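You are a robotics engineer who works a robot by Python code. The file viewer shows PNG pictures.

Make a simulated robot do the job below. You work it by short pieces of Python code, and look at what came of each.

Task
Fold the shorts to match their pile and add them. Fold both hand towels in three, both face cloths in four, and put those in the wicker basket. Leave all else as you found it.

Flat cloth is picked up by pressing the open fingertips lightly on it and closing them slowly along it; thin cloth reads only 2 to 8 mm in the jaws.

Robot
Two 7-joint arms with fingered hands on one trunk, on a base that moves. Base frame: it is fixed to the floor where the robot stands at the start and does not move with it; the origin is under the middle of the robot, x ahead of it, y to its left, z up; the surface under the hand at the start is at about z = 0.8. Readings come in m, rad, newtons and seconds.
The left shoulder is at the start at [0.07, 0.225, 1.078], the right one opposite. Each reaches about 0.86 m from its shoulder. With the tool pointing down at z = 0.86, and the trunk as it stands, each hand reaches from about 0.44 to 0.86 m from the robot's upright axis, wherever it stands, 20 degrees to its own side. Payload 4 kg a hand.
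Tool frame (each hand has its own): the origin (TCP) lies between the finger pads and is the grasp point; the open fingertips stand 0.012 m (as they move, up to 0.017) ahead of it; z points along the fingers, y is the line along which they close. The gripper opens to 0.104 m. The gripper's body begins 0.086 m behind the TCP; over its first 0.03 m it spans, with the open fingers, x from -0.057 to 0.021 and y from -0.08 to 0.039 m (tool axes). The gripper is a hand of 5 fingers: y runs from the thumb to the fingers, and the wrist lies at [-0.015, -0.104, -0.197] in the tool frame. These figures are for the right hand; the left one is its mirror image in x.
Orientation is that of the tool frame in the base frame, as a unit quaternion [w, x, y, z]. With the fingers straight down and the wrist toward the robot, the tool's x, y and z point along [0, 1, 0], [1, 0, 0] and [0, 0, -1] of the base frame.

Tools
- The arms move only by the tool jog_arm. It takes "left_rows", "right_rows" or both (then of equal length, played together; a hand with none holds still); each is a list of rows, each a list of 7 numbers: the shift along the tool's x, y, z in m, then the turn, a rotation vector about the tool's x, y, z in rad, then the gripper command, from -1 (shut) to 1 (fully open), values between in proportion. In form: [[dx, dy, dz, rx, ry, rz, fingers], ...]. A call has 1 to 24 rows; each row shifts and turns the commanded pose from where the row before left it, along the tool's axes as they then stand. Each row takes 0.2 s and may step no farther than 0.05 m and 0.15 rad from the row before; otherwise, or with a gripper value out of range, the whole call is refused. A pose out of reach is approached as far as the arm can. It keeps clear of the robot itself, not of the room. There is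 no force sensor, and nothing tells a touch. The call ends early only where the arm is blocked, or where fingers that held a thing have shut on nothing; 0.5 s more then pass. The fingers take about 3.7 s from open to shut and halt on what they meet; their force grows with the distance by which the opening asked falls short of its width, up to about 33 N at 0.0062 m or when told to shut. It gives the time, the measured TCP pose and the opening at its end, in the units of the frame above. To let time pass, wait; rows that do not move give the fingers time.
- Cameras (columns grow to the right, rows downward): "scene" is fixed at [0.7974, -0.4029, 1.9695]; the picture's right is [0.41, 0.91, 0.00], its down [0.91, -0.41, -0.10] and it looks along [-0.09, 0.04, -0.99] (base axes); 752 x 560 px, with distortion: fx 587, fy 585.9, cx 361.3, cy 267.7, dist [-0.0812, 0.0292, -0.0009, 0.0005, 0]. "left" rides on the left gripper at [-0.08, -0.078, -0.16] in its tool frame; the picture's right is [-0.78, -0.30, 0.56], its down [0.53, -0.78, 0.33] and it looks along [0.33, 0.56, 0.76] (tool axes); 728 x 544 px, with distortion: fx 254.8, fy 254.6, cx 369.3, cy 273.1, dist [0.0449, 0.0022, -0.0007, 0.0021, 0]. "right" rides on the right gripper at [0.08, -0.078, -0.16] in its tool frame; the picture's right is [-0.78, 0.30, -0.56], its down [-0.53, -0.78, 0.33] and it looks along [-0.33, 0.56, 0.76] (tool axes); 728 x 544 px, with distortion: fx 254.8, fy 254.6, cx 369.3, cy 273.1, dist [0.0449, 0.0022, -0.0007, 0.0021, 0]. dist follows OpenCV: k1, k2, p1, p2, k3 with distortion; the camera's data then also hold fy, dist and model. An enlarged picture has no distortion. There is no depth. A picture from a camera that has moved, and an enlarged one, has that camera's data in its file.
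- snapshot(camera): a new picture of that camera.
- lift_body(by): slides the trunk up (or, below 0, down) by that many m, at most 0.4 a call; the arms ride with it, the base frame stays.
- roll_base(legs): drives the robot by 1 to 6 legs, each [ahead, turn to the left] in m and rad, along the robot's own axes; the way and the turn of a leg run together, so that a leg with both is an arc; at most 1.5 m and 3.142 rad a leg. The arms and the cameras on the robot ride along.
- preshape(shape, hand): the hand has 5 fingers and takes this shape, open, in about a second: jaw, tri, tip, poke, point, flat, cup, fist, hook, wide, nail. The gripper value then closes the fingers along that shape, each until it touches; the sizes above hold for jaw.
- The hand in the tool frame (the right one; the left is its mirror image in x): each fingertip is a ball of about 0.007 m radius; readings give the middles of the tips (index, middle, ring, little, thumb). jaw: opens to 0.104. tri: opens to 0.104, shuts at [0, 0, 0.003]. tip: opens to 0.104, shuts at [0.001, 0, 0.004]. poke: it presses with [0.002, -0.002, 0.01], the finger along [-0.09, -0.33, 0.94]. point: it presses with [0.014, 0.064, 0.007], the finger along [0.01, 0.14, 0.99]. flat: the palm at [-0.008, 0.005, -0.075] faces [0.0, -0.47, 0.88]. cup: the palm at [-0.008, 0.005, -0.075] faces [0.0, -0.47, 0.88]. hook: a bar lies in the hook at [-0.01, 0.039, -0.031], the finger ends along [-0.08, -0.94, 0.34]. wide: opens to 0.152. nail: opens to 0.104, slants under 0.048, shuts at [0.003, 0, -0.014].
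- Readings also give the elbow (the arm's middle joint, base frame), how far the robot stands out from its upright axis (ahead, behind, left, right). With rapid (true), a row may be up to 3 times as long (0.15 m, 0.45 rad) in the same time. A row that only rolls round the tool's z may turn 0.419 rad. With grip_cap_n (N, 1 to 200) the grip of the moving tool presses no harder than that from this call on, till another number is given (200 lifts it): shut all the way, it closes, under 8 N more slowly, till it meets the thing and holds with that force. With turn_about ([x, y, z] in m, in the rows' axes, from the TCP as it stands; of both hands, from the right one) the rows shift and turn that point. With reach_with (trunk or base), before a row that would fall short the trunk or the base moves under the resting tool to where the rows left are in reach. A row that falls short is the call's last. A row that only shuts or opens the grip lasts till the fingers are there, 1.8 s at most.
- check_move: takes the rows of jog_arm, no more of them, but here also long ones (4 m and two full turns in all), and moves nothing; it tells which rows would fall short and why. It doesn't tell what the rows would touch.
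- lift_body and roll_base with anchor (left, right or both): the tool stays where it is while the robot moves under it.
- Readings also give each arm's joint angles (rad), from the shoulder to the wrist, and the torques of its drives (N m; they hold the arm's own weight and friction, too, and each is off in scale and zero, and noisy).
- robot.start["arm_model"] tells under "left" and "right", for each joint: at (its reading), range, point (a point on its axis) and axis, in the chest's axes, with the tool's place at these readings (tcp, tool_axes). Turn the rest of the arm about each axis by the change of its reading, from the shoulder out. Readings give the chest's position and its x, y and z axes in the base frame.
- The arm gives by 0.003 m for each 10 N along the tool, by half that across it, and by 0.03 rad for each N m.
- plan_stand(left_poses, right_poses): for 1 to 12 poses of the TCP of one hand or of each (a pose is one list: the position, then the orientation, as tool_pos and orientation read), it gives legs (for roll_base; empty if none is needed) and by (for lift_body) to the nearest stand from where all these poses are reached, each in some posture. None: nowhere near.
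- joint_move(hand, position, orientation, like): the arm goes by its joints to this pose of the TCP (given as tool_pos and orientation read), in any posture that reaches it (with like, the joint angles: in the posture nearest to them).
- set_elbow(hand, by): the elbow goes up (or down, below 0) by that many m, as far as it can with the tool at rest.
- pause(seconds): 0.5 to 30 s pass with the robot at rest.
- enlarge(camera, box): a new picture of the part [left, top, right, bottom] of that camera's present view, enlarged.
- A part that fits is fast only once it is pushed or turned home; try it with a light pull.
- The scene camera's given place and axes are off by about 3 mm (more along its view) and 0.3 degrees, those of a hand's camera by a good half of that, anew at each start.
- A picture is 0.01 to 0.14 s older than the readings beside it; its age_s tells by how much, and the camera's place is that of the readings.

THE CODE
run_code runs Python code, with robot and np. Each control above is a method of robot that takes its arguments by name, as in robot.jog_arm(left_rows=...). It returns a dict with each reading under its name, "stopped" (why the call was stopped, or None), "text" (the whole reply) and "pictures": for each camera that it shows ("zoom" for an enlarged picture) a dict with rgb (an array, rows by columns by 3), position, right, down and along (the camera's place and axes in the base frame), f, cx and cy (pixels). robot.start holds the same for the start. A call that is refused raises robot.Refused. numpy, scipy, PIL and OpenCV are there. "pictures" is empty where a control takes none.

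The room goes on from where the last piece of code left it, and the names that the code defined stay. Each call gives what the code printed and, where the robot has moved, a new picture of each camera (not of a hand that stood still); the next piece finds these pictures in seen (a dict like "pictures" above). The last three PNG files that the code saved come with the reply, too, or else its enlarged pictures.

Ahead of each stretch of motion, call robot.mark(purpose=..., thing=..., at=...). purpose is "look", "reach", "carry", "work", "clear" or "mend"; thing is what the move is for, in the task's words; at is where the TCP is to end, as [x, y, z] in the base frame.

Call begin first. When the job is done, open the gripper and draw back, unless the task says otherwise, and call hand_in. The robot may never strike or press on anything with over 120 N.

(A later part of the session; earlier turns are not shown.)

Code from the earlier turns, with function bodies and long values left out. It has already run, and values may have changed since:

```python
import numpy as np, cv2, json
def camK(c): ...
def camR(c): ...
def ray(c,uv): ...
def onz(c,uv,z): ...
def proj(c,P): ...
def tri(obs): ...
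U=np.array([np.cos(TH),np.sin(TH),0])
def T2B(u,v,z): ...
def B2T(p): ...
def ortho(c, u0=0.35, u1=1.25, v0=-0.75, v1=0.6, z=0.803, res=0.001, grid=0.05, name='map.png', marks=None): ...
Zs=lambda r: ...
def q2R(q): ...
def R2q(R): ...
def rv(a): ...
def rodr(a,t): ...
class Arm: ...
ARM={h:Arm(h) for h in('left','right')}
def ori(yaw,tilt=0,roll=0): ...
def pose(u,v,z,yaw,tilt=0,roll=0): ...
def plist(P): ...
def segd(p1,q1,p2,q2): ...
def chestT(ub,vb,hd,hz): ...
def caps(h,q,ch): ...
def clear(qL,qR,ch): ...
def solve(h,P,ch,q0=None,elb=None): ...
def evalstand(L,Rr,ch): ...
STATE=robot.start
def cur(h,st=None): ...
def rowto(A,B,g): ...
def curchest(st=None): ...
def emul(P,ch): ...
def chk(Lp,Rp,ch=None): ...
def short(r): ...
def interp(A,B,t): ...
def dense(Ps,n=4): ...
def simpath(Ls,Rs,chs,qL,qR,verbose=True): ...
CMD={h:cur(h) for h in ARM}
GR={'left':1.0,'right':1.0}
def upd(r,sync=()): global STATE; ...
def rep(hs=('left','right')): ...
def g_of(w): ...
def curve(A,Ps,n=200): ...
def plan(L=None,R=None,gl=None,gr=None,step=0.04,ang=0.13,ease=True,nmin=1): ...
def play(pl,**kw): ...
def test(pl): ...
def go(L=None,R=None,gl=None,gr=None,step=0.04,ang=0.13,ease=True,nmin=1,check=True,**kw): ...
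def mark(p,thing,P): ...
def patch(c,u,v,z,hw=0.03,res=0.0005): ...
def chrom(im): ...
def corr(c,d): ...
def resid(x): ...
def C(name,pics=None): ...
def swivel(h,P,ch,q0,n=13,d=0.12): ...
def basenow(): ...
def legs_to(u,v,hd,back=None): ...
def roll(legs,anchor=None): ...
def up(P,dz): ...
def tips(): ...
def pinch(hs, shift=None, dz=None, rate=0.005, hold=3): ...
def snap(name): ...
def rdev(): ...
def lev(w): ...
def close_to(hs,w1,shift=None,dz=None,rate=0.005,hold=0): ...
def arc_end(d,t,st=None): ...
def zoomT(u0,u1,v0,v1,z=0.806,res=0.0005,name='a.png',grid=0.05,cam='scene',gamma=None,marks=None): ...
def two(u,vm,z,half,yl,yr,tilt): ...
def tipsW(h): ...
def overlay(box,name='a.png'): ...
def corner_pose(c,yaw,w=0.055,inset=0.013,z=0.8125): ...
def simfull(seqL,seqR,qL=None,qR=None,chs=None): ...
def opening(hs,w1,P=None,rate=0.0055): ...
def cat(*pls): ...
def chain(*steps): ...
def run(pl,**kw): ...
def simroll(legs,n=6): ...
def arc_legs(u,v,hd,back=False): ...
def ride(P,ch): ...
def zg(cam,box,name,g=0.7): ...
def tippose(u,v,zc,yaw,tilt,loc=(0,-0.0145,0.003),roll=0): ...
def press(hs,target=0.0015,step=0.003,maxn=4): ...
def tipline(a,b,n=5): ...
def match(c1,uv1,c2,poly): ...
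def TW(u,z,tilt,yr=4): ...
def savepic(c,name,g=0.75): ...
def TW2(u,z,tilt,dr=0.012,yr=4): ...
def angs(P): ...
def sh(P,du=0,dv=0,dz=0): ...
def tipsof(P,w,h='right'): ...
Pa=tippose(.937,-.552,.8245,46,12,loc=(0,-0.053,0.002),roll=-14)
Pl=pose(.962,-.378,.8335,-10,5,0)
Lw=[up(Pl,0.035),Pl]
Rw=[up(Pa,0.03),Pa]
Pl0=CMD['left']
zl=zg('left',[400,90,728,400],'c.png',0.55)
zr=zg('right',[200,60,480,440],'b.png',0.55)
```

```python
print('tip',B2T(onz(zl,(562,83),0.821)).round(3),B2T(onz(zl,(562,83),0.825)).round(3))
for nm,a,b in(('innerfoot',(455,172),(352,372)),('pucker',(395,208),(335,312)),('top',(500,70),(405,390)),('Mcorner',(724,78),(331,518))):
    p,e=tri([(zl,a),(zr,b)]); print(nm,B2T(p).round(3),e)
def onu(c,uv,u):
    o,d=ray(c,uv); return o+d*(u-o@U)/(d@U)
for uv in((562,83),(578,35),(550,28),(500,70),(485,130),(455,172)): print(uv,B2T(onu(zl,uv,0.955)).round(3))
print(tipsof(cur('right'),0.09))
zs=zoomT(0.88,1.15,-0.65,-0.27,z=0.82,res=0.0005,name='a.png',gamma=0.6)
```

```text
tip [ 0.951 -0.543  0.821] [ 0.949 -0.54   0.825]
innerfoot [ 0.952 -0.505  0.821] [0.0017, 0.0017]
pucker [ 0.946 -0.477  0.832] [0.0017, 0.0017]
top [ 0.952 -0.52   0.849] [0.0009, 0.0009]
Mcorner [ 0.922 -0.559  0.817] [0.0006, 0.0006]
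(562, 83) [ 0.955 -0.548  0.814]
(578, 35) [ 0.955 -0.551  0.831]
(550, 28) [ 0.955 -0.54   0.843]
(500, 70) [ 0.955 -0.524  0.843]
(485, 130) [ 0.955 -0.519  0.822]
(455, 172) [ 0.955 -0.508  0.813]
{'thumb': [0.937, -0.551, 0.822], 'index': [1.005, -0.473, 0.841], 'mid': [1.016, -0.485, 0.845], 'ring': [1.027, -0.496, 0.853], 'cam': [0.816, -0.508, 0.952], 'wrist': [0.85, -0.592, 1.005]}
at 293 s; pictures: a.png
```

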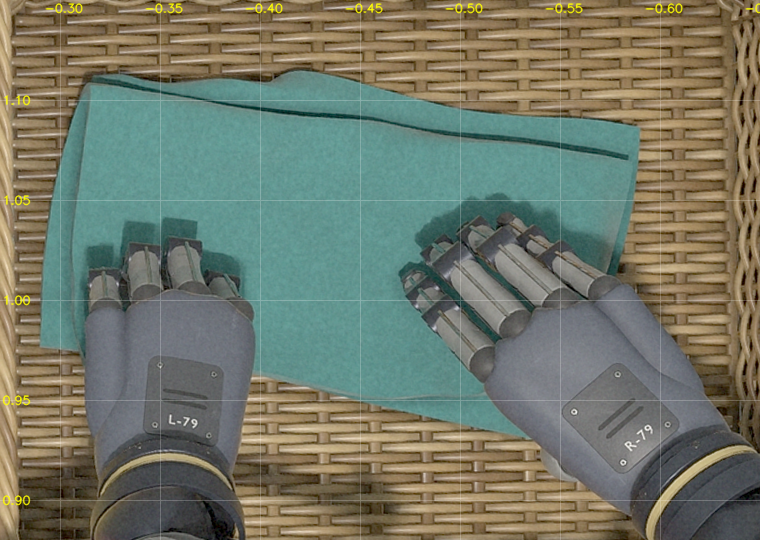

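```python
TP=lambda u,v,z,yaw=32,tl=14,rl=-10: tippose(u,v,z,yaw,tl,loc=(0,-0.053,0.002),roll=rl)
Rw=[TP(.935,-.545,.829,42,13,-13),TP(.936,-.528,.828,34),TP(.959,-.525,.8265)]
Rw2=[TP(.957,-.555,.8265),TP(.950,-.592,.8265,28)]
print(tipsof(Rw[-1],0.09)); print(tipsof(Rw2[-1],0.09))
simfull([CMD['left']]*5,Rw+Rw2)
go(R=Rw,step=0.008,ang=0.06)
rep(('right',))
zl=zg('left',[500,40,728,250],'c.png',0.55)
zr=zg('right',[230,250,450,450],'b.png',0.55)
```

```text
{'thumb': [0.959, -0.525, 0.826], 'index': [1.043, -0.466, 0.849], 'mid': [1.051, -0.48, 0.852], 'ring': [1.059, -0.494, 0.859], 'cam': [0.852, -0.466, 0.962], 'wrist': [0.866, -0.56, 1.007]}
{'thumb': [0.95, -0.592, 0.826], 'index': [1.038, -0.539, 0.849], 'mid': [1.045, -0.554, 0.852], 'ring': [1.052, -0.569, 0.859], 'cam': [0.847, -0.526, 0.962], 'wrist': [0.855, -0.62, 1.007]}
0 err 0.0 arm/wall/body [0.06 0.05 0.27] eL [ 0.7  -0.04  1.02] eR [ 0.54 -0.57  1.  ] [ 1.2  0.1 -1.3  1.1  0.5 -1.2  1.1] [ 1.1  0.3 -0.7  0.8  1.3 -0.9 -1.1]
1 err 0.0 arm/wall/body [0.05 0.06 0.27] eL [ 0.7  -0.04  1.02] eR [ 0.53 -0.58  1.  ] [ 1.2  0.1 -1.3  1.1  0.5 -1.2  1.1] [ 1.1  0.3 -0.7  0.8  1.2 -0.9 -0.9]
2 err 0.0 arm/wall/body [0.02 0.06 0.27] eL [ 0.7  -0.04  1.02] eR [ 0.53 -0.57  0.99] [ 1.2  0.1 -1.3  1.1  0.5 -1.2  1.1] [ 1.   0.3 -0.7  0.9  1.1 -0.8 -0.7]
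3 err 0.0 arm/wall/body [0.01 0.07 0.27] eL [ 0.7  -0.04  1.02] eR [ 0.55 -0.55  1.01] [ 1.2  0.1 -1.3  1.1  0.5 -1.2  1.1] [ 1.1  0.2 -0.7  0.7  1.1 -0.8 -0.7]
4 err 0.0 arm/wall/body [0.01 0.06 0.27] eL [ 0.7  -0.04  1.02] eR [ 0.55 -0.56  1.01] [ 1.2  0.1 -1.3  1.1  0.5 -1.2  1.1] [ 1.1  0.2 -0.7  0.6  1.2 -0.8 -0.9]
5 err 0.0 arm/wall/body [0.04 0.03 0.27] eL [ 0.7  -0.04  1.02] eR [ 0.55 -0.57  1.01] [ 1.2  0.1 -1.3  1.1  0.5 -1.2  1.1] [ 1.1  0.3 -0.7  0.6  1.2 -0.8 -0.8]
right T [ 1.0019 -0.4969  0.8416] dev [-0.1  0.8  0.4] 0.007 w 0.0909 elb [ 0.56 -0.55  1.01] q [ 1.12  0.17 -0.72  0.64  1.15 -0.79 -0.78]
base [ 0.27 -0.19] -15.0 chest 1.14 t 295.7
at 296 s; pictures: scene, right, c.png, b.png
```

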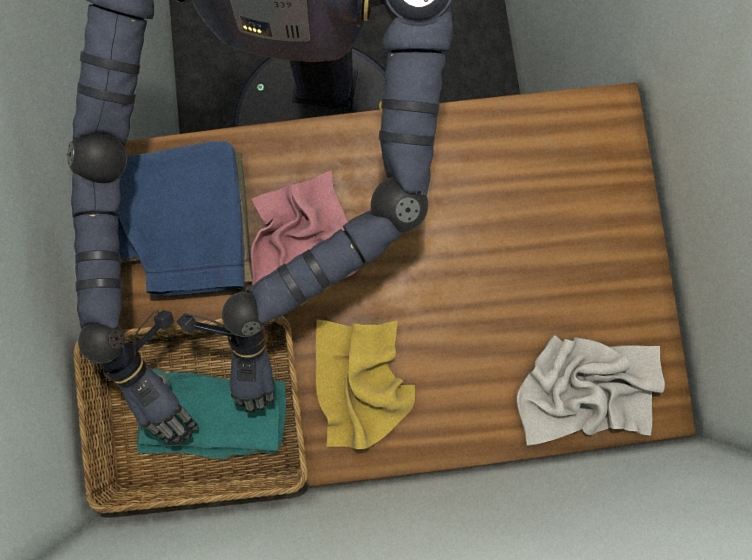

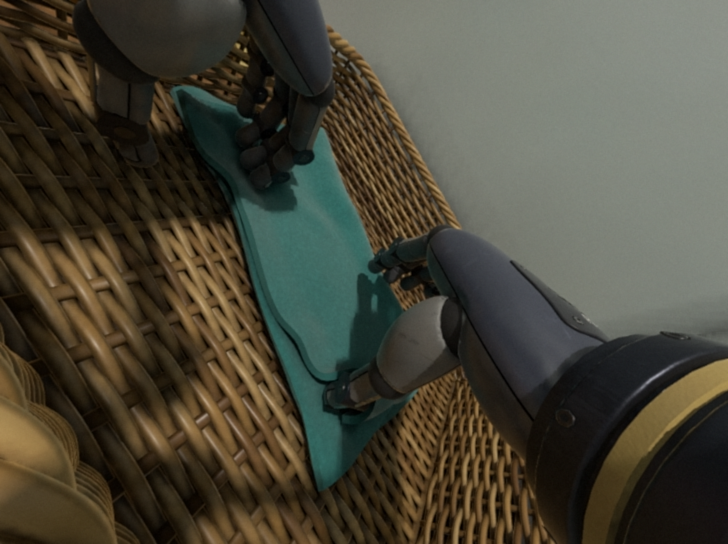

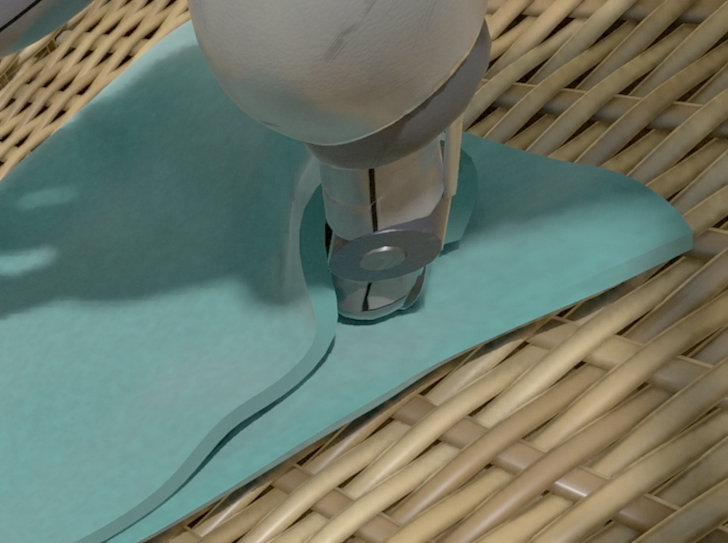

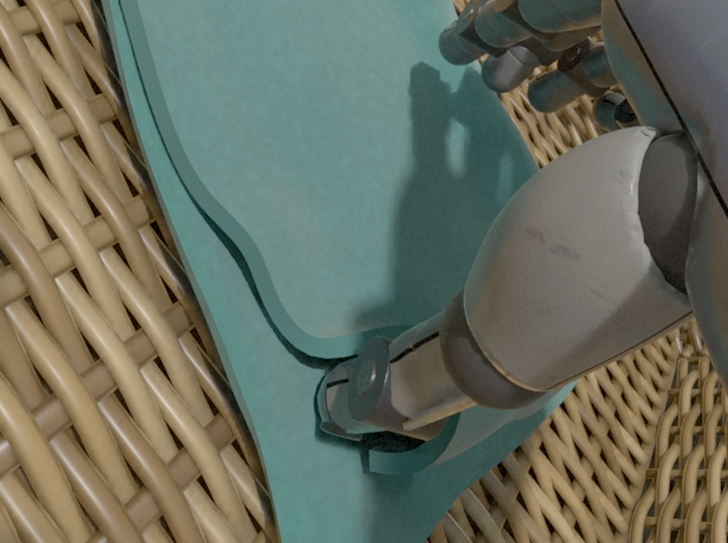

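```python
Rw2=[TP(.960,-.548,.8265),TP(.958,-.572,.8265,30),TP(.948,-.598,.8275,26)]
go(R=Rw2,step=0.009,ang=0.06)
rep(('right',))
zl=zg('left',[500,20,728,250],'c.png',0.55)
zr=zg('right',[200,200,450,450],'b.png',0.55)
```

```text
right T [ 0.9934 -0.5749  0.8423] dev [-0.3  0.5  0.1] 0.004 w 0.0911 elb [ 0.54 -0.57  1.01] q [ 1.13  0.26 -0.67  0.61  1.16 -0.78 -0.8 ]
base [ 0.27 -0.19] -15.0 chest 1.14 t 298.3
at 298 s; pictures: scene, right, c.png, b.png
```

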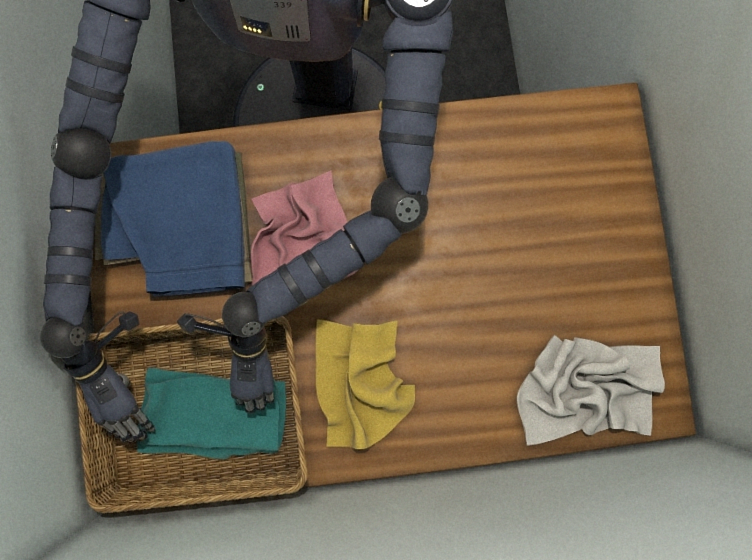

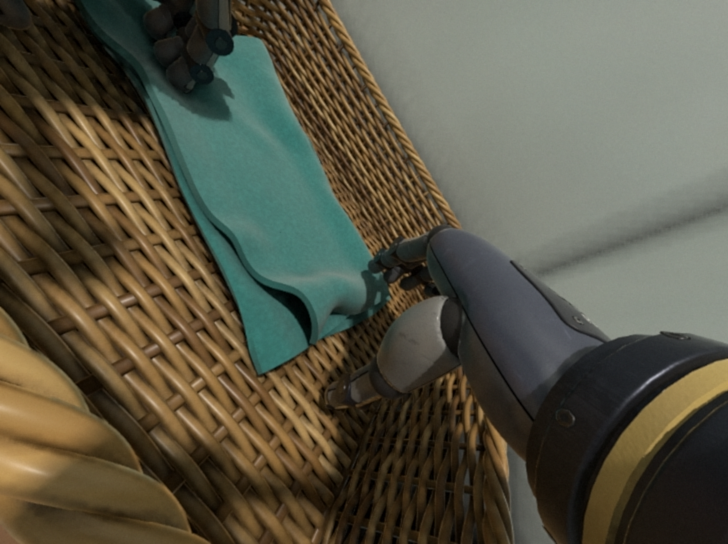

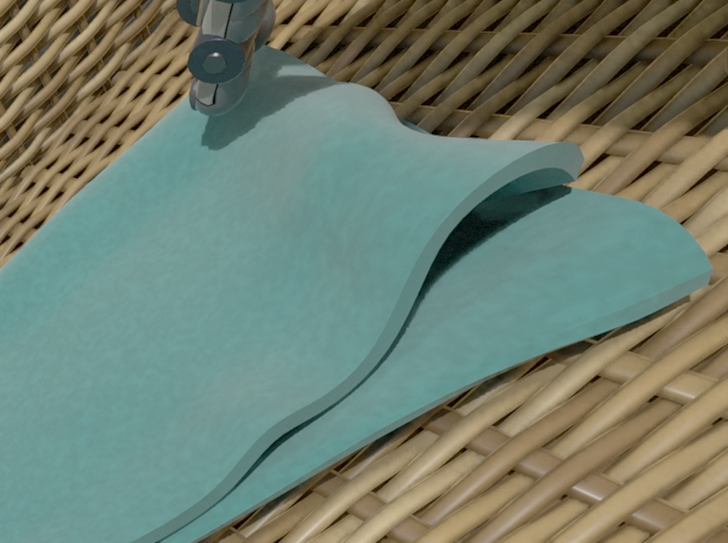

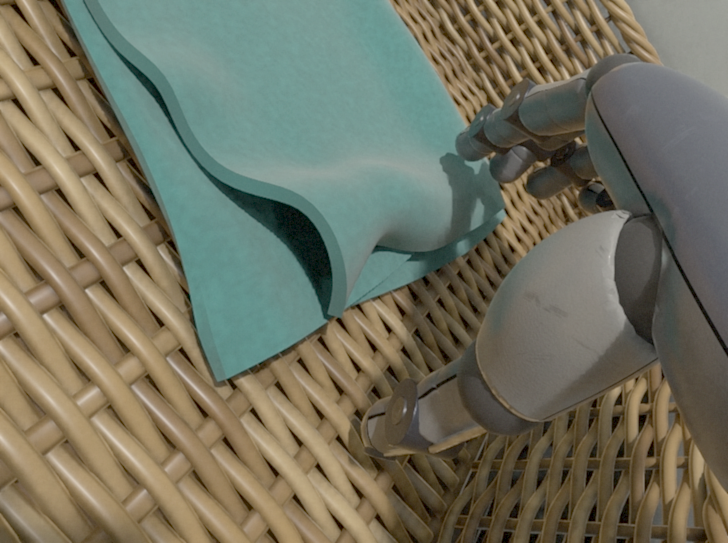

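```python
for nm,a,b in(('corner',(574,178),(333,315)),('archtop',(490,185),(297,200)),('kink',(415,130),(378,243)),('hump',(360,88),(420,190)),('Mcorner',(712,275),(217,380))):
    p,e=tri([(zl,a),(zr,b)]); print(nm,B2T(p).round(3),e)
zs=zoomT(0.88,1.15,-0.65,-0.27,z=0.822,res=0.0005,name='a.png',gamma=0.6)
zr2=zg('right',[270,250,400,350],'b.png',0.5)
```

```text
corner [ 0.954 -0.562  0.826] [0.0005, 0.0005]
archtop [ 0.944 -0.528  0.856] [0.0015, 0.0015]
kink [ 0.982 -0.554  0.836] [0.0036, 0.0036]
hump [ 0.991 -0.547  0.853] [0.0017, 0.0017]
Mcorner [ 0.921 -0.555  0.817] [0.0001, 0.0001]
at 298 s; pictures: a.png, b.png
```

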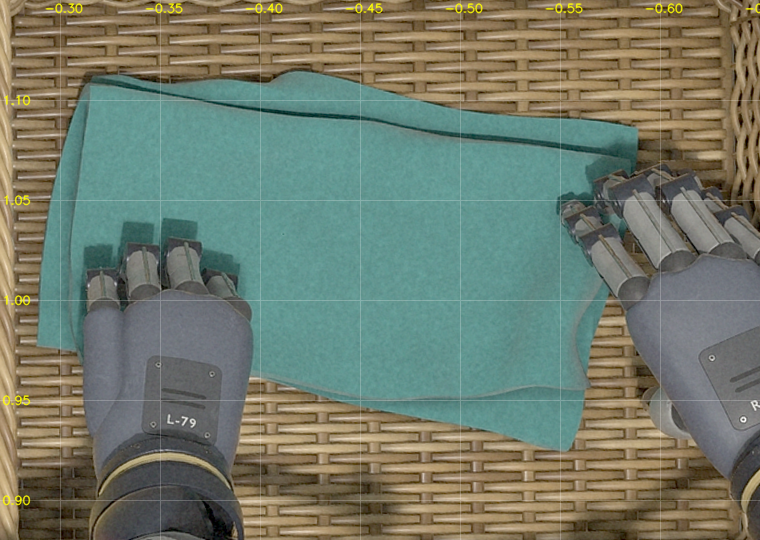

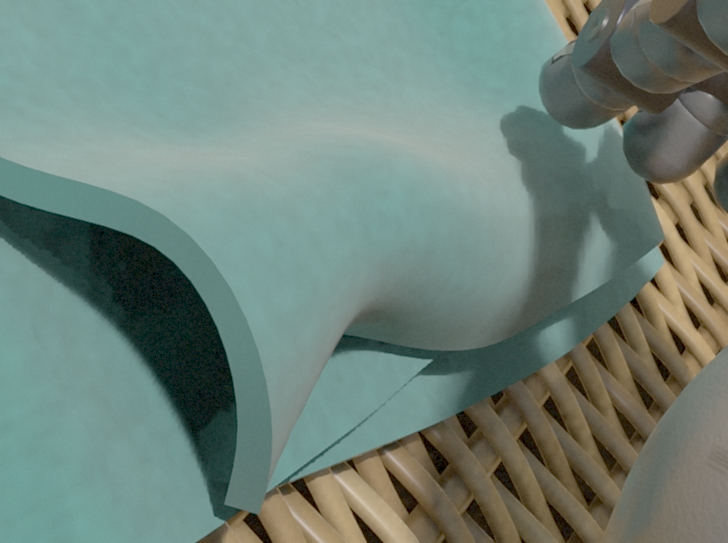

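```python
Rw=[TP(.952,-.586,.848,27),TP(.959,-.565,.850,29),TP(.960,-.553,.8252,30)]
simfull([CMD['left']]*3,Rw)
go(R=Rw,step=0.01,ang=0.06)
rep(('right',))
zl=zg('left',[500,20,728,250],'c.png',0.55)
zr=zg('right',[230,250,450,450],'b.png',0.55)
```

```text
0 err 0.0 arm/wall/body [0.07 0.03 0.27] eL [ 0.7  -0.04  1.02] eR [ 0.54 -0.58  1.01] [ 1.2  0.1 -1.3  1.1  0.5 -1.2  1.1] [ 1.1  0.3 -0.7  0.6  1.1 -0.8 -0.8]
1 err 0.0 arm/wall/body [0.05 0.03 0.27] eL [ 0.7  -0.04  1.02] eR [ 0.55 -0.58  1.02] [ 1.2  0.1 -1.3  1.1  0.5 -1.2  1.1] [ 1.1  0.3 -0.7  0.7  1.1 -0.8 -0.7]
2 err 0.0 arm/wall/body [0.04 0.04 0.27] eL [ 0.7  -0.04  1.02] eR [ 0.55 -0.56  1.02] [ 1.2  0.1 -1.3  1.1  0.5 -1.2  1.1] [ 1.1  0.2 -0.7  0.7  1.1 -0.8 -0.8]
3 err 0.0 arm/wall/body [0.03 0.06 0.27] eL [ 0.7  -0.04  1.02] eR [ 0.56 -0.55  1.01] [ 1.2  0.1 -1.3  1.1  0.5 -1.2  1.1] [ 1.1  0.2 -0.7  0.6  1.2 -0.8 -0.8]
right T [ 1.0031 -0.5271  0.8406] dev [-0.8  0.2  0.7] 0.001 w 0.0909 elb [ 0.56 -0.55  1.02] q [ 1.14  0.19 -0.73  0.58  1.19 -0.77 -0.82]
base [ 0.27 -0.19] -15.0 chest 1.14 t 300.6
at 301 s; pictures: scene, right, c.png, b.png
```

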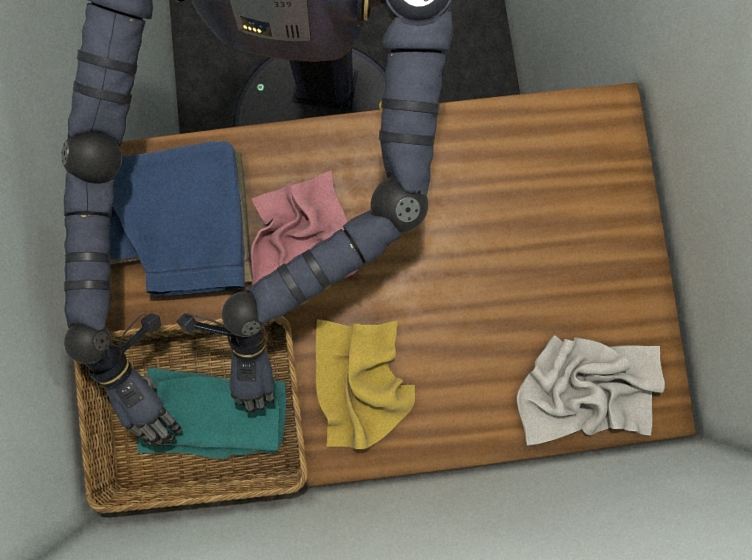

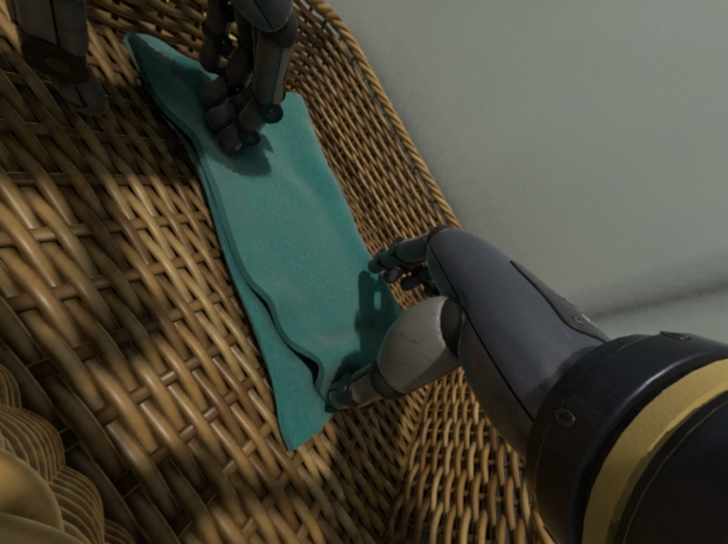

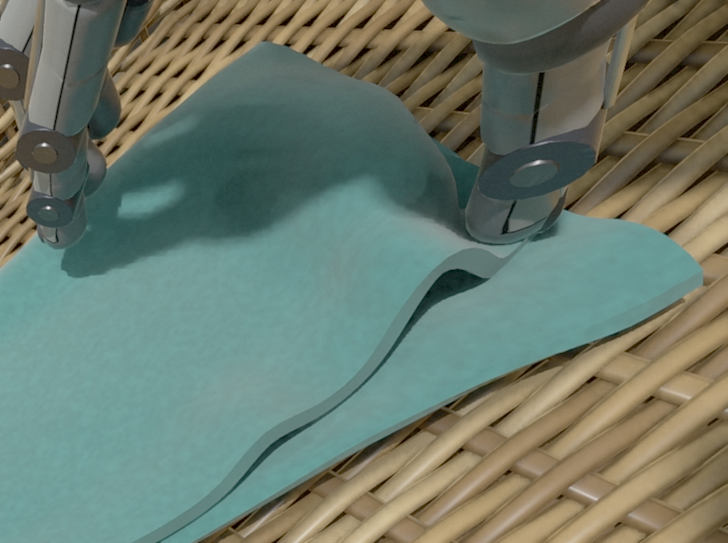

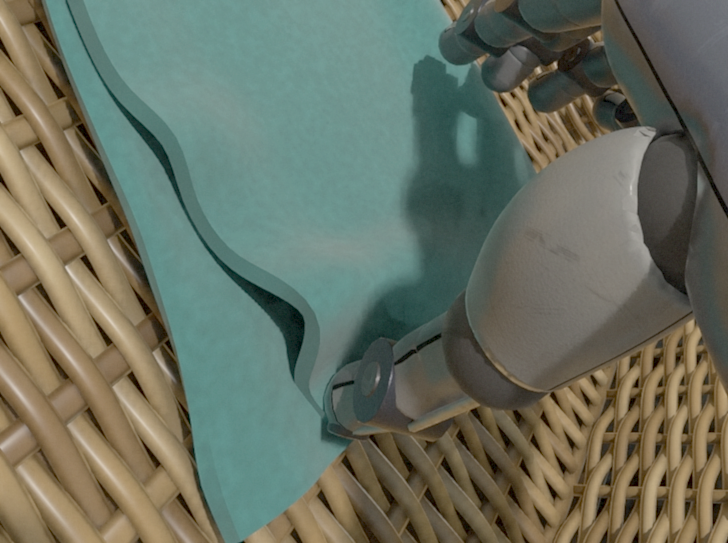

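```python
go(R=[TP(.938,-.568,.8248,30)],step=0.006,ang=0.06)
mark('clear','teal hand towel',pose(.985,-.51,.99,0))
Lw=[up(CMD['left'],0.05),pose(.985,-.31,1.0,-10,16,-4)];Rw=[up(CMD['right'],0.05),pose(.99,-.515,1.0,6,14,2)]
simfull(Lw,Rw)
go(L=Lw,R=Rw,gl=[GR['left'],g_of(0.06)],gr=[GR['right'],g_of(0.06)],step=0.03)
rep()
zl=zg('left',[390,190,728,430],'c.png',0.6)
zr=zg('right',[30,200,380,470],'b.png',0.6)
zs=zoomT(0.88,1.15,-0.65,-0.27,z=0.822,res=0.0005,name='a.png',gamma=0.6)
```

```text
0 err 0.0 arm/wall/body [0.05 0.05 0.27] eL [ 0.7  -0.04  1.02] eR [ 0.53 -0.58  1.  ] [ 1.2  0.1 -1.3  1.1  0.5 -1.2  1.1] [ 1.1  0.3 -0.7  0.8  1.2 -0.8 -0.7]
1 err 0.0 arm/wall/body [0.05 0.05 0.27] eL [ 0.71 -0.04  1.04] eR [ 0.54 -0.59  1.02] [ 1.2  0.2 -1.2  1.1  0.5 -1.3  1. ] [ 1.1  0.3 -0.7  0.9  1.1 -0.9 -0.6]
2 err 0.0 arm/wall/body [0.04 0.05 0.28] eL [0.72 0.02 1.08] eR [ 0.55 -0.59  1.06] [ 1.3  0.3 -1.1  1.4  0.5 -1.3  1.1] [ 1.3  0.3 -0.8  1.   0.9 -1.1  0.1]
left T [ 0.9845 -0.3137  0.9995] dev [-0.5 -3.7 -0.5] 0.004 w 0.0589 elb [0.72 0.01 1.07] q [ 1.33  0.33 -1.13  1.38  0.51 -1.31  1.04]
right T [ 0.9897 -0.5147  1.0002] dev [-0.3  0.3  0.2] 0.003 w 0.0529 elb [ 0.55 -0.59  1.06] q [ 1.27  0.3  -0.76  0.99  0.86 -1.06  0.08]
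base [ 0.27 -0.19] -15.0 chest 1.14 t 304.6
at 305 s; pictures: scene, right, left, c.png, b.png, a.png
```

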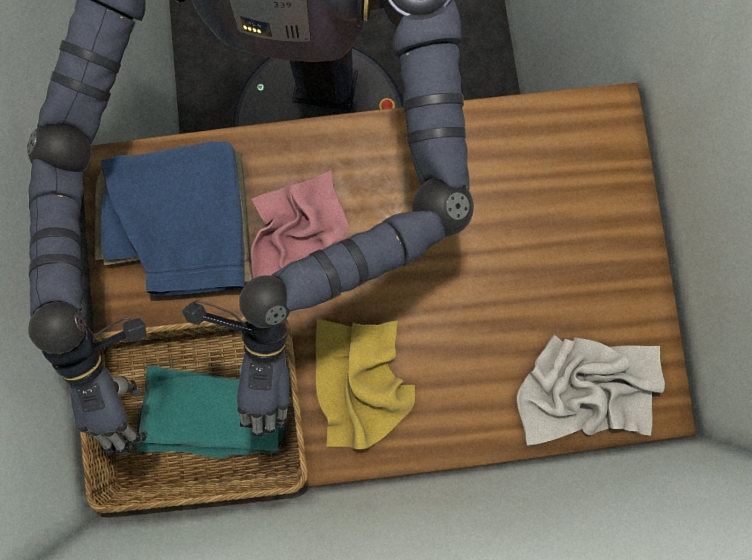

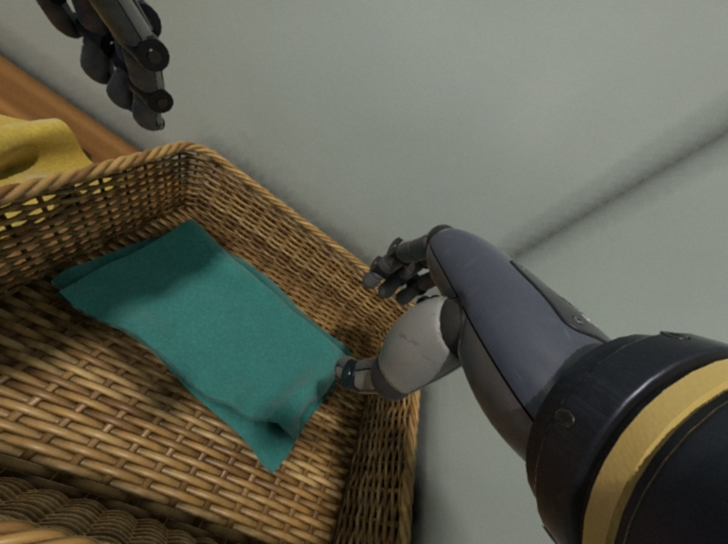

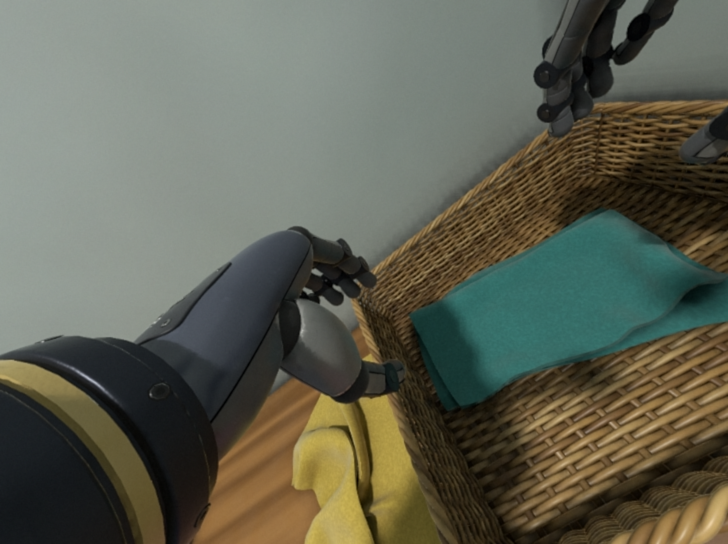

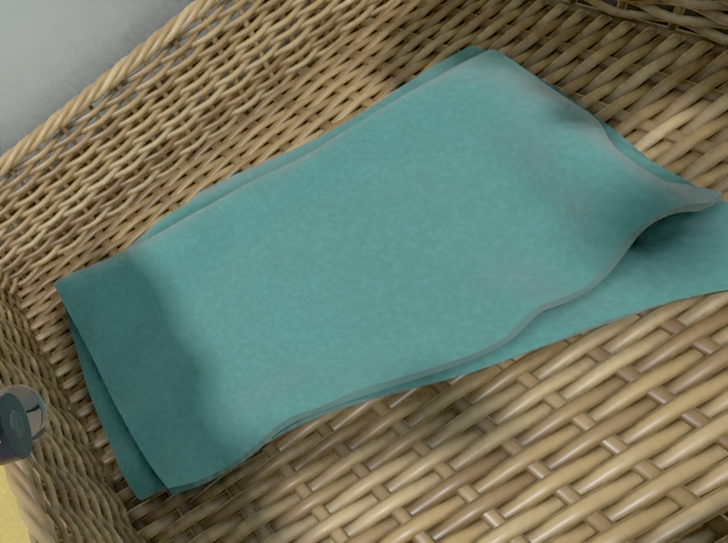

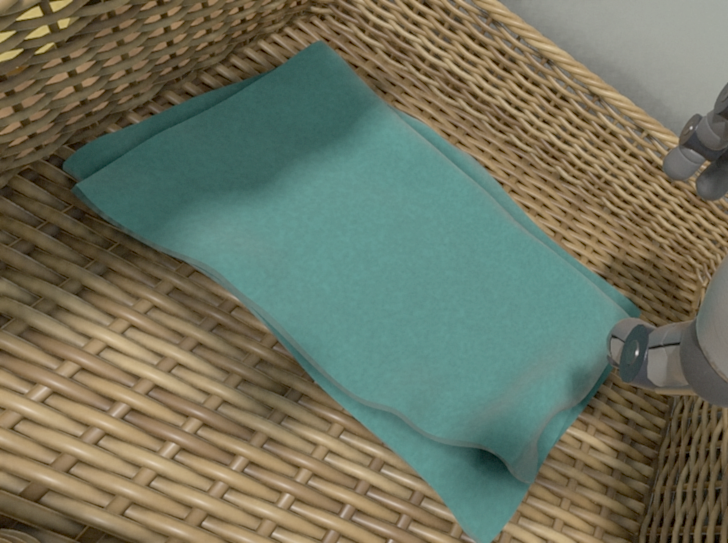

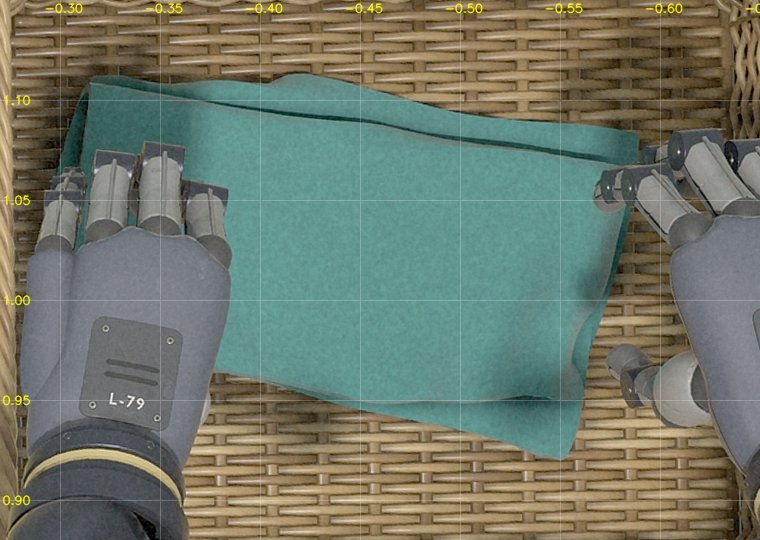

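```python
c0,C0=curchest()
for h in ARM:
    p,R,P,A=ARM[h].fk(np.array(STATE[h+'_joint angles'])); print(h,'shoulder',B2T(c0+C0@P[1]).round(3),'wrist',B2T(c0+C0@P[5]).round(3))
HD=30
chH=chestT(0.27,-0.19,HD,1.14)
def bp(r,l,z,yaw,tilt=0,roll=0,hd=None,b=(0.27,-0.19)):
    hd=HD if hd is None else hd; a=np.radians(hd)
    return pose(b[0]+r*np.cos(a)-l*np.sin(a),b[1]+r*np.sin(a)+l*np.cos(a),z,hd+yaw,tilt,roll)
simroll([[0,np.radians(45)]])
L0=ride(CMD['left'],chH);R0=ride(CMD['right'],chH)
Ls=[L0,pose(.98,.238,.86,-10,3),pose(.98,.238,.8125,-10,3),pose(.70,.25,.85,0,10),pose(.70,.25,.85,0,10),bp(.66,.12,1.1,-15,25),bp(.86,.12,1.27,-15,45),bp(.67,.12,1.05,-15,35),bp(.47,.12,.83,-15,25)]
Rs=[R0,bp(.66,-.17,1.0,10,10),bp(.66,-.17,1.0,10,10),bp(.66,-.17,.95,30,10),pose(.92,.18,.8125,90,3),bp(.70,-.11,1.1,25,25),bp(.86,-.11,1.27,15,45),bp(.67,-.11,1.05,15,35),bp(.47,-.11,.83,15,25)]
simpath(Ls,Rs,[chH]*len(Ls),np.array(STATE['left_joint angles']),np.array(STATE['right_joint angles']))
print(short(chk(Ls[1:],Rs[1:],chH)))
zs=zoomT(0.92,1.08,0.17,0.33,z=0.808,res=0.00025,name='a.png',gamma=1.1,grid=0.02)
zs=zoomT(0.2,0.6,-0.45,0.1,z=0.85,res=0.0008,name='b.png',gamma=0.6)
```

```text
left shoulder [0.395 0.009 1.14 ] wrist [ 0.84  -0.257  1.159]
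right shoulder [ 0.279 -0.426  1.14 ] wrist [ 0.847 -0.551  1.165]
end [ 0.27  -0.19  30.026] {'left_tool_pos': [-0.22, 0.23, 0.99], 'right_tool_pos': [-0.42, 0.09, 1.06], 'left_elbow': [0.07, 0.27, 0.68], 'right_elbow': [-0.55, -0.27, 0.75]}
0 err 0.0 arm/wall/body [0.05 0.18 0.3 ] eL [0.44 0.28 1.07] eR [ 0.75 -0.27  1.06] [ 1.3  0.3 -1.1  1.4  0.5 -1.3  1. ] [ 1.3  0.3 -0.8  1.   0.9 -1.1  0.1]
1 err 0.095 arm/wall/body [0.05 0.19 0.25] eL [0.51 0.17 1.06] eR [ 0.75 -0.37  1.02] [ 1.3 -0.  -1.2  0.4  1.4 -0.9 -0.5] [ 1.1  0.6 -0.8  1.7  0.7 -1.4  0.6]
2 err 0.114 arm/wall/body [0.15 0.23 0.25] eL [0.5  0.17 1.04] eR [ 0.75 -0.37  1.02] [ 1.3 -0.  -1.4  0.4  1.6 -0.8 -0.5] [ 1.1  0.6 -0.8  1.7  0.7 -1.4  0.6]
3 err 0.0 arm/wall/body [0.17 0.1  0.27] eL [0.27 0.36 1.09] eR [ 0.74 -0.39  1.01] [ 1.3  0.9 -1.6  1.8  0.9 -0.7  0.6] [ 1.   0.6 -0.7  1.6  1.  -1.2  0.1]
4 err 0.031 arm/wall/body [0.14 0.1  0.25] eL [0.27 0.36 1.09] eR [ 0.7  -0.17  1.04] [ 1.3  0.9 -1.6  1.8  0.9 -0.7  0.6] [ 1.2 -0.  -0.9  0.4  1.4 -1.  -0.9]
5 err 0.0 arm/wall/body [0.13 0.1  0.28] eL [0.34 0.35 1.16] eR [ 0.77 -0.35  1.08] [ 1.6  0.7 -1.4  1.8  0.9 -1.   0.9] [ 1.3  0.6 -0.9  1.6  0.9 -1.1  0.4]
6 err 0.0 arm/wall/body [0.11 0.12 0.29] eL [0.46 0.25 1.22] eR [ 0.74 -0.22  1.19] [ 1.8  0.2 -1.3  0.6  1.2 -0.5  0.3] [ 1.7  0.2 -0.8  0.6  0.8 -0.7  0.1]
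7 err 0.0 arm/wall/body [0.11 0.1  0.3 ] eL [0.32 0.35 1.12] eR [ 0.75 -0.38  1.02] [ 1.5  0.8 -1.4  1.9  0.5 -0.9  1.1] [ 1.1  0.6 -0.9  1.9  0.4 -1.1  0.8]
8 err 0.0 arm/wall/body [0.1  0.1  0.16] eL [0.24 0.35 1.02] eR [ 0.66 -0.49  0.93] [ 1.   0.9 -1.6  2.3 -0.2 -1.1  1.5] [ 0.5  0.8 -1.1  2.3 -0.1 -1.1  1.1]
left : row 1, 2, 3 (row 1: the arm is stretched; short by 0.051 m and 0.227 rad; another posture of the arm reaches the last pose; with reach_with the robot  | right: row 4 (row 4: joint 4 at its end (1 is at the shoulder); short by 0.022 m and 0.052 rad; another posture of the arm reaches the last pose; with reach_
at 305 s; pictures: scene, a.png, b.png
```

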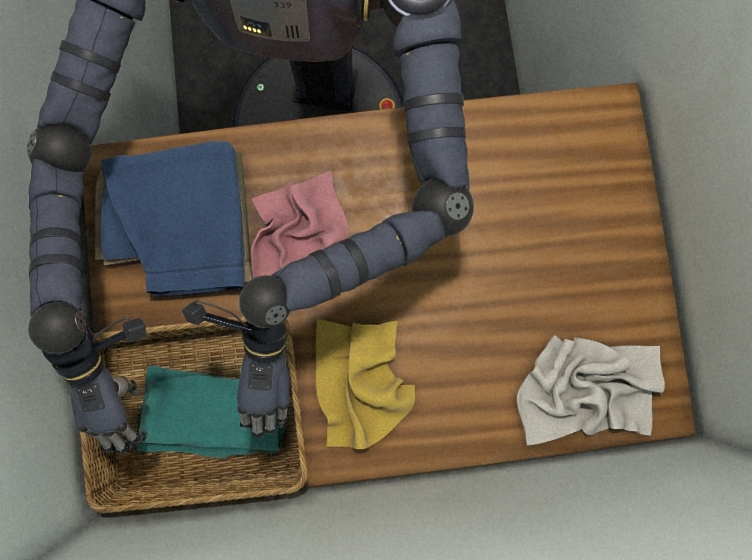

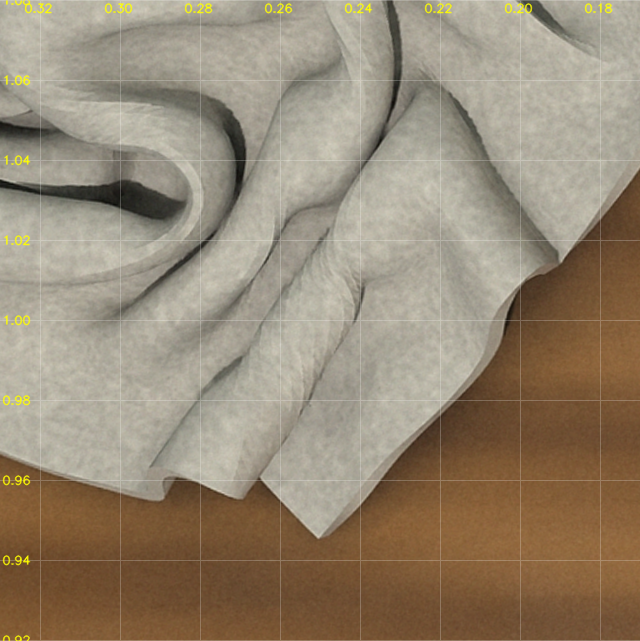

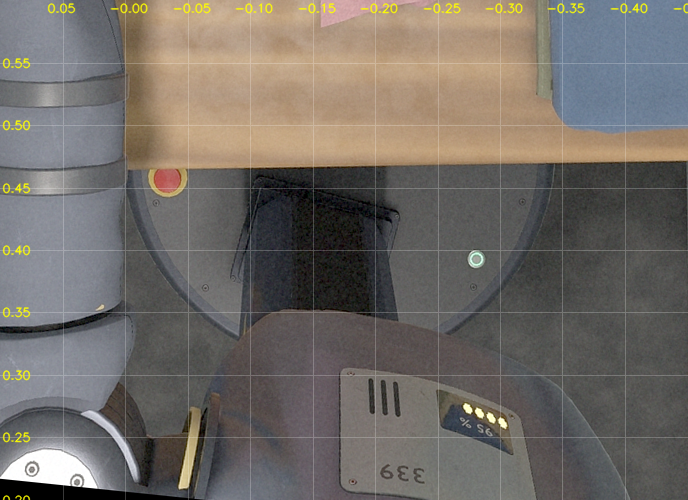

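```python
HD=12
chH=chestT(0.27,-0.19,HD,1.14)
PE=tippose(.958,.247,.8095,-30,lev(0.04)+1.5,loc=(0,-0.028,0.003),roll=12)
print(tipsof(PE,0.04,'left'))
L0=ride(CMD['left'],chH);R0=ride(CMD['right'],chH)
RW=pose(.80,-.16,1.02,35,25,15)
simpath([L0,up(PE,0.06),PE],[R0,RW,RW],[chH]*3,np.array(STATE['left_joint angles']),np.array(STATE['right_joint angles']))
print(short(chk([up(PE,0.06),PE],[RW,RW],chH)))
```

```text
{'thumb': [0.958, 0.247, 0.81], 'index': [1.003, 0.215, 0.811], 'mid': [1.011, 0.229, 0.814], 'ring': [1.019, 0.243, 0.822], 'cam': [0.851, 0.179, 0.949], 'wrist': [0.868, 0.268, 1.003]}
0 err 0.0 arm/wall/body [0.05 0.22 0.3 ] eL [0.58 0.2  1.07] eR [ 0.7  -0.42  1.06] [ 1.3  0.3 -1.1  1.4  0.5 -1.3  1. ] [ 1.3  0.3 -0.8  1.   0.9 -1.1  0.1]
1 err 0.0 arm/wall/body [0.11 0.09 0.24] eL [0.56 0.22 1.07] eR [ 0.62 -0.55  0.97] [ 1.3  0.4 -1.1  0.6  1.4 -0.9 -0.8] [ 0.8  0.7 -0.6  2.2  0.8 -1.2  0.7]
2 err 0.0 arm/wall/body [0.3  0.09 0.24] eL [0.57 0.2  1.05] eR [ 0.62 -0.55  0.97] [ 1.2  0.3 -1.1  0.4  1.5 -0.8 -0.9] [ 0.8  0.7 -0.6  2.2  0.8 -1.2  0.7]
every row is in reach
left fingertips at the last pose, as n
at 305 s; pictures: scene
```

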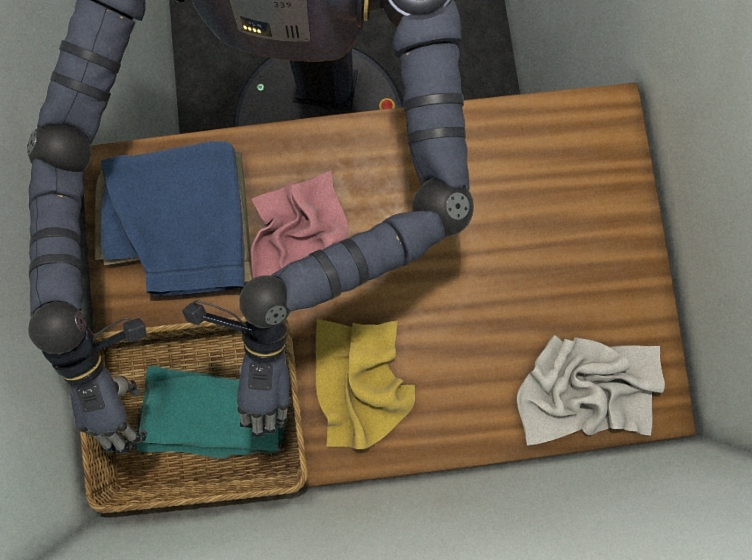

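```python
mark('reach','white hand towel',PE)
roll([[0.0,float(np.radians(27))]])
simfull([up(PE,0.05),up(PE,0.012)],[CMD['right']]*2)
go(L=[up(PE,0.05),up(PE,0.012)],gl=[g_of(0.04),g_of(0.04)],step=[0.04,0.02])
rep(('left',)); print(tipsof(cur('left'),0.04,'left'))
zl=zg('left',[290,230,490,430],'c.png',0.8)
```

```text
left T [0.9622 0.0229 0.9988] dev [0. 0. 0.] 0.0 w 0.0589 elb [0.57 0.19 1.07] q [ 1.33  0.33 -1.13  1.38  0.51 -1.31  1.04]
right T [ 1.0583 -0.1548  0.9991] dev [0. 0. 0.] 0.0 w 0.0591 elb [ 0.7  -0.41  1.06] q [ 1.27  0.3  -0.76  0.99  0.86 -1.06  0.08]
base [ 0.266 -0.192] 11.6 chest 1.14 t 306.6
0 err 0.0 arm/wall/body [0.04 0.23 0.3 ] eL [0.57 0.19 1.07] eR [ 0.7  -0.41  1.06] [ 1.3  0.3 -1.1  1.4  0.5 -1.3  1. ] [ 1.3  0.3 -0.8  1.   0.9 -1.1  0.1]
1 err 0.0 arm/wall/body [0.11 0.2  0.3 ] eL [0.56 0.21 1.07] eR [ 0.7  -0.41  1.06] [ 1.3  0.4 -1.1  0.5  1.5 -0.9 -0.8] [ 1.3  0.3 -0.8  1.   0.9 -1.1  0.1]
2 err 0.0 arm/wall/body [0.32 0.2  0.3 ] eL [0.57 0.2  1.05] eR [ 0.7  -0.41  1.06] [ 1.3  0.4 -1.1  0.4  1.5 -0.8 -0.9] [ 1.3  0.3 -0.8  1.   0.9 -1.1  0.1]
left T [0.9823 0.2343 0.8268] dev [0.5 1.7 0.6] 0.005 w 0.0396 elb [0.57 0.2  1.05] q [ 1.26  0.34 -1.01  0.42  1.45 -0.84 -0.95]
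base [ 0.266 -0.192] 11.6 chest 1.139 t 309.8
{'thumb': [0.959, 0.249, 0.822], 'index': [1.003, 0.216, 0.823], 'mid': [1.011, 0.231, 0.827], 'ring': [1.02, 0.244, 0.834], 'cam': [0.851, 0.182, 0.961], 'wrist': [0.868, 0.27, 1.015]}
at 310 s; pictures: scene, right, left, c.png
```

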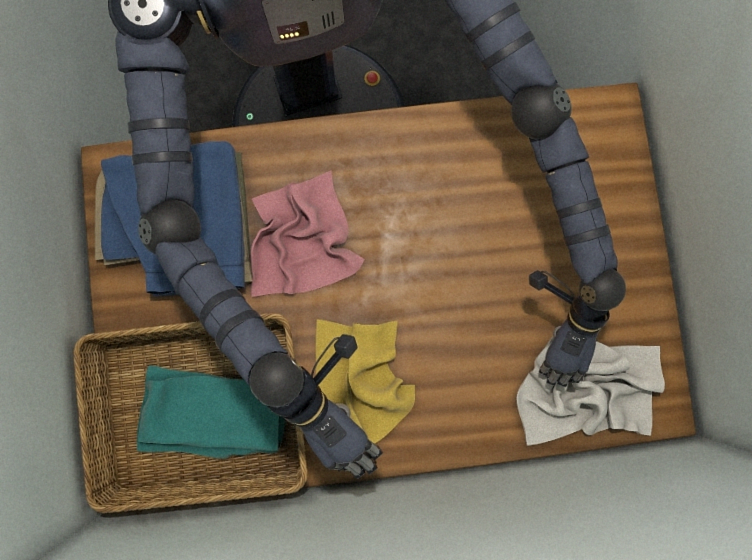

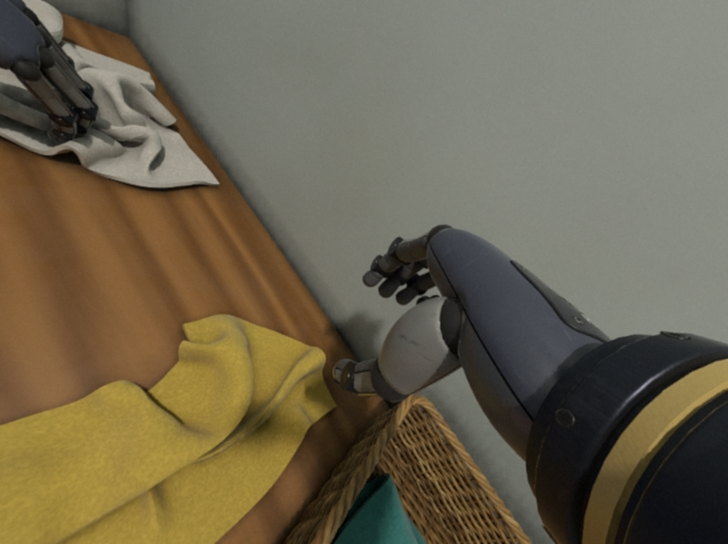

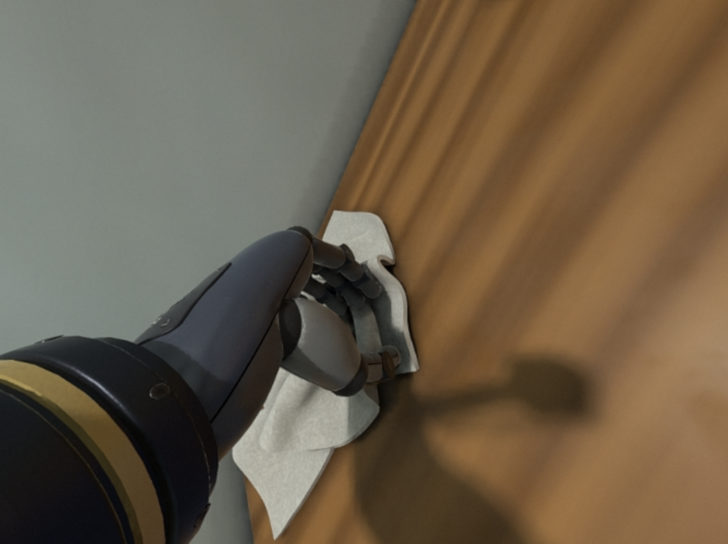

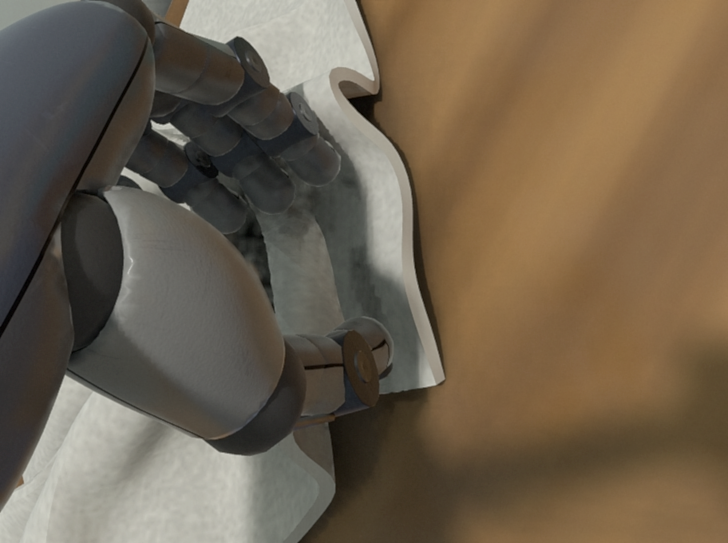

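```python
go(L=[sh(PE,-0.001,-0.003,-0.001)],step=0.008)
print(press(('left',),target=0.0013,step=0.002,maxn=2))
close_to(('left',),0.0,hold=3)
rep(('left',)); tips()
zl=zg('left',[290,230,490,430],'c.png',0.8)
```

```text
{'left': np.float64(0.0024)}
left T [0.9813 0.2303 0.8152] dev [0.5 0.7 2. ] 0.006 w 0.0053 elb [0.56 0.2  1.04] q [ 1.22  0.36 -0.98  0.47  1.46 -0.8  -0.96]
base [ 0.266 -0.192] 11.6 chest 1.139 t 313.3
left [[-0.0047, 0.0116, 0.0043], [0.0119, 0.0099, 0.0037], [0.0277, 0.0053, 0.0001], [-0.0008, -0.0013, -0.0017]] [14.87, 1.11, 2.97, 3.27, 0.25, 0.3, -0.07]
right [[0.0061, 0.0372, 0.004], [-0.0114, 0.0371, 0.0033], [-0.0272, 0.0376, 0.0001], [0.0004, -0.0375, 0.0025]] [15.51, 0.31, 3.99, 6.42, -0.13, 1.11, -0.09]
at 313 s; pictures: scene, left, c.png
```

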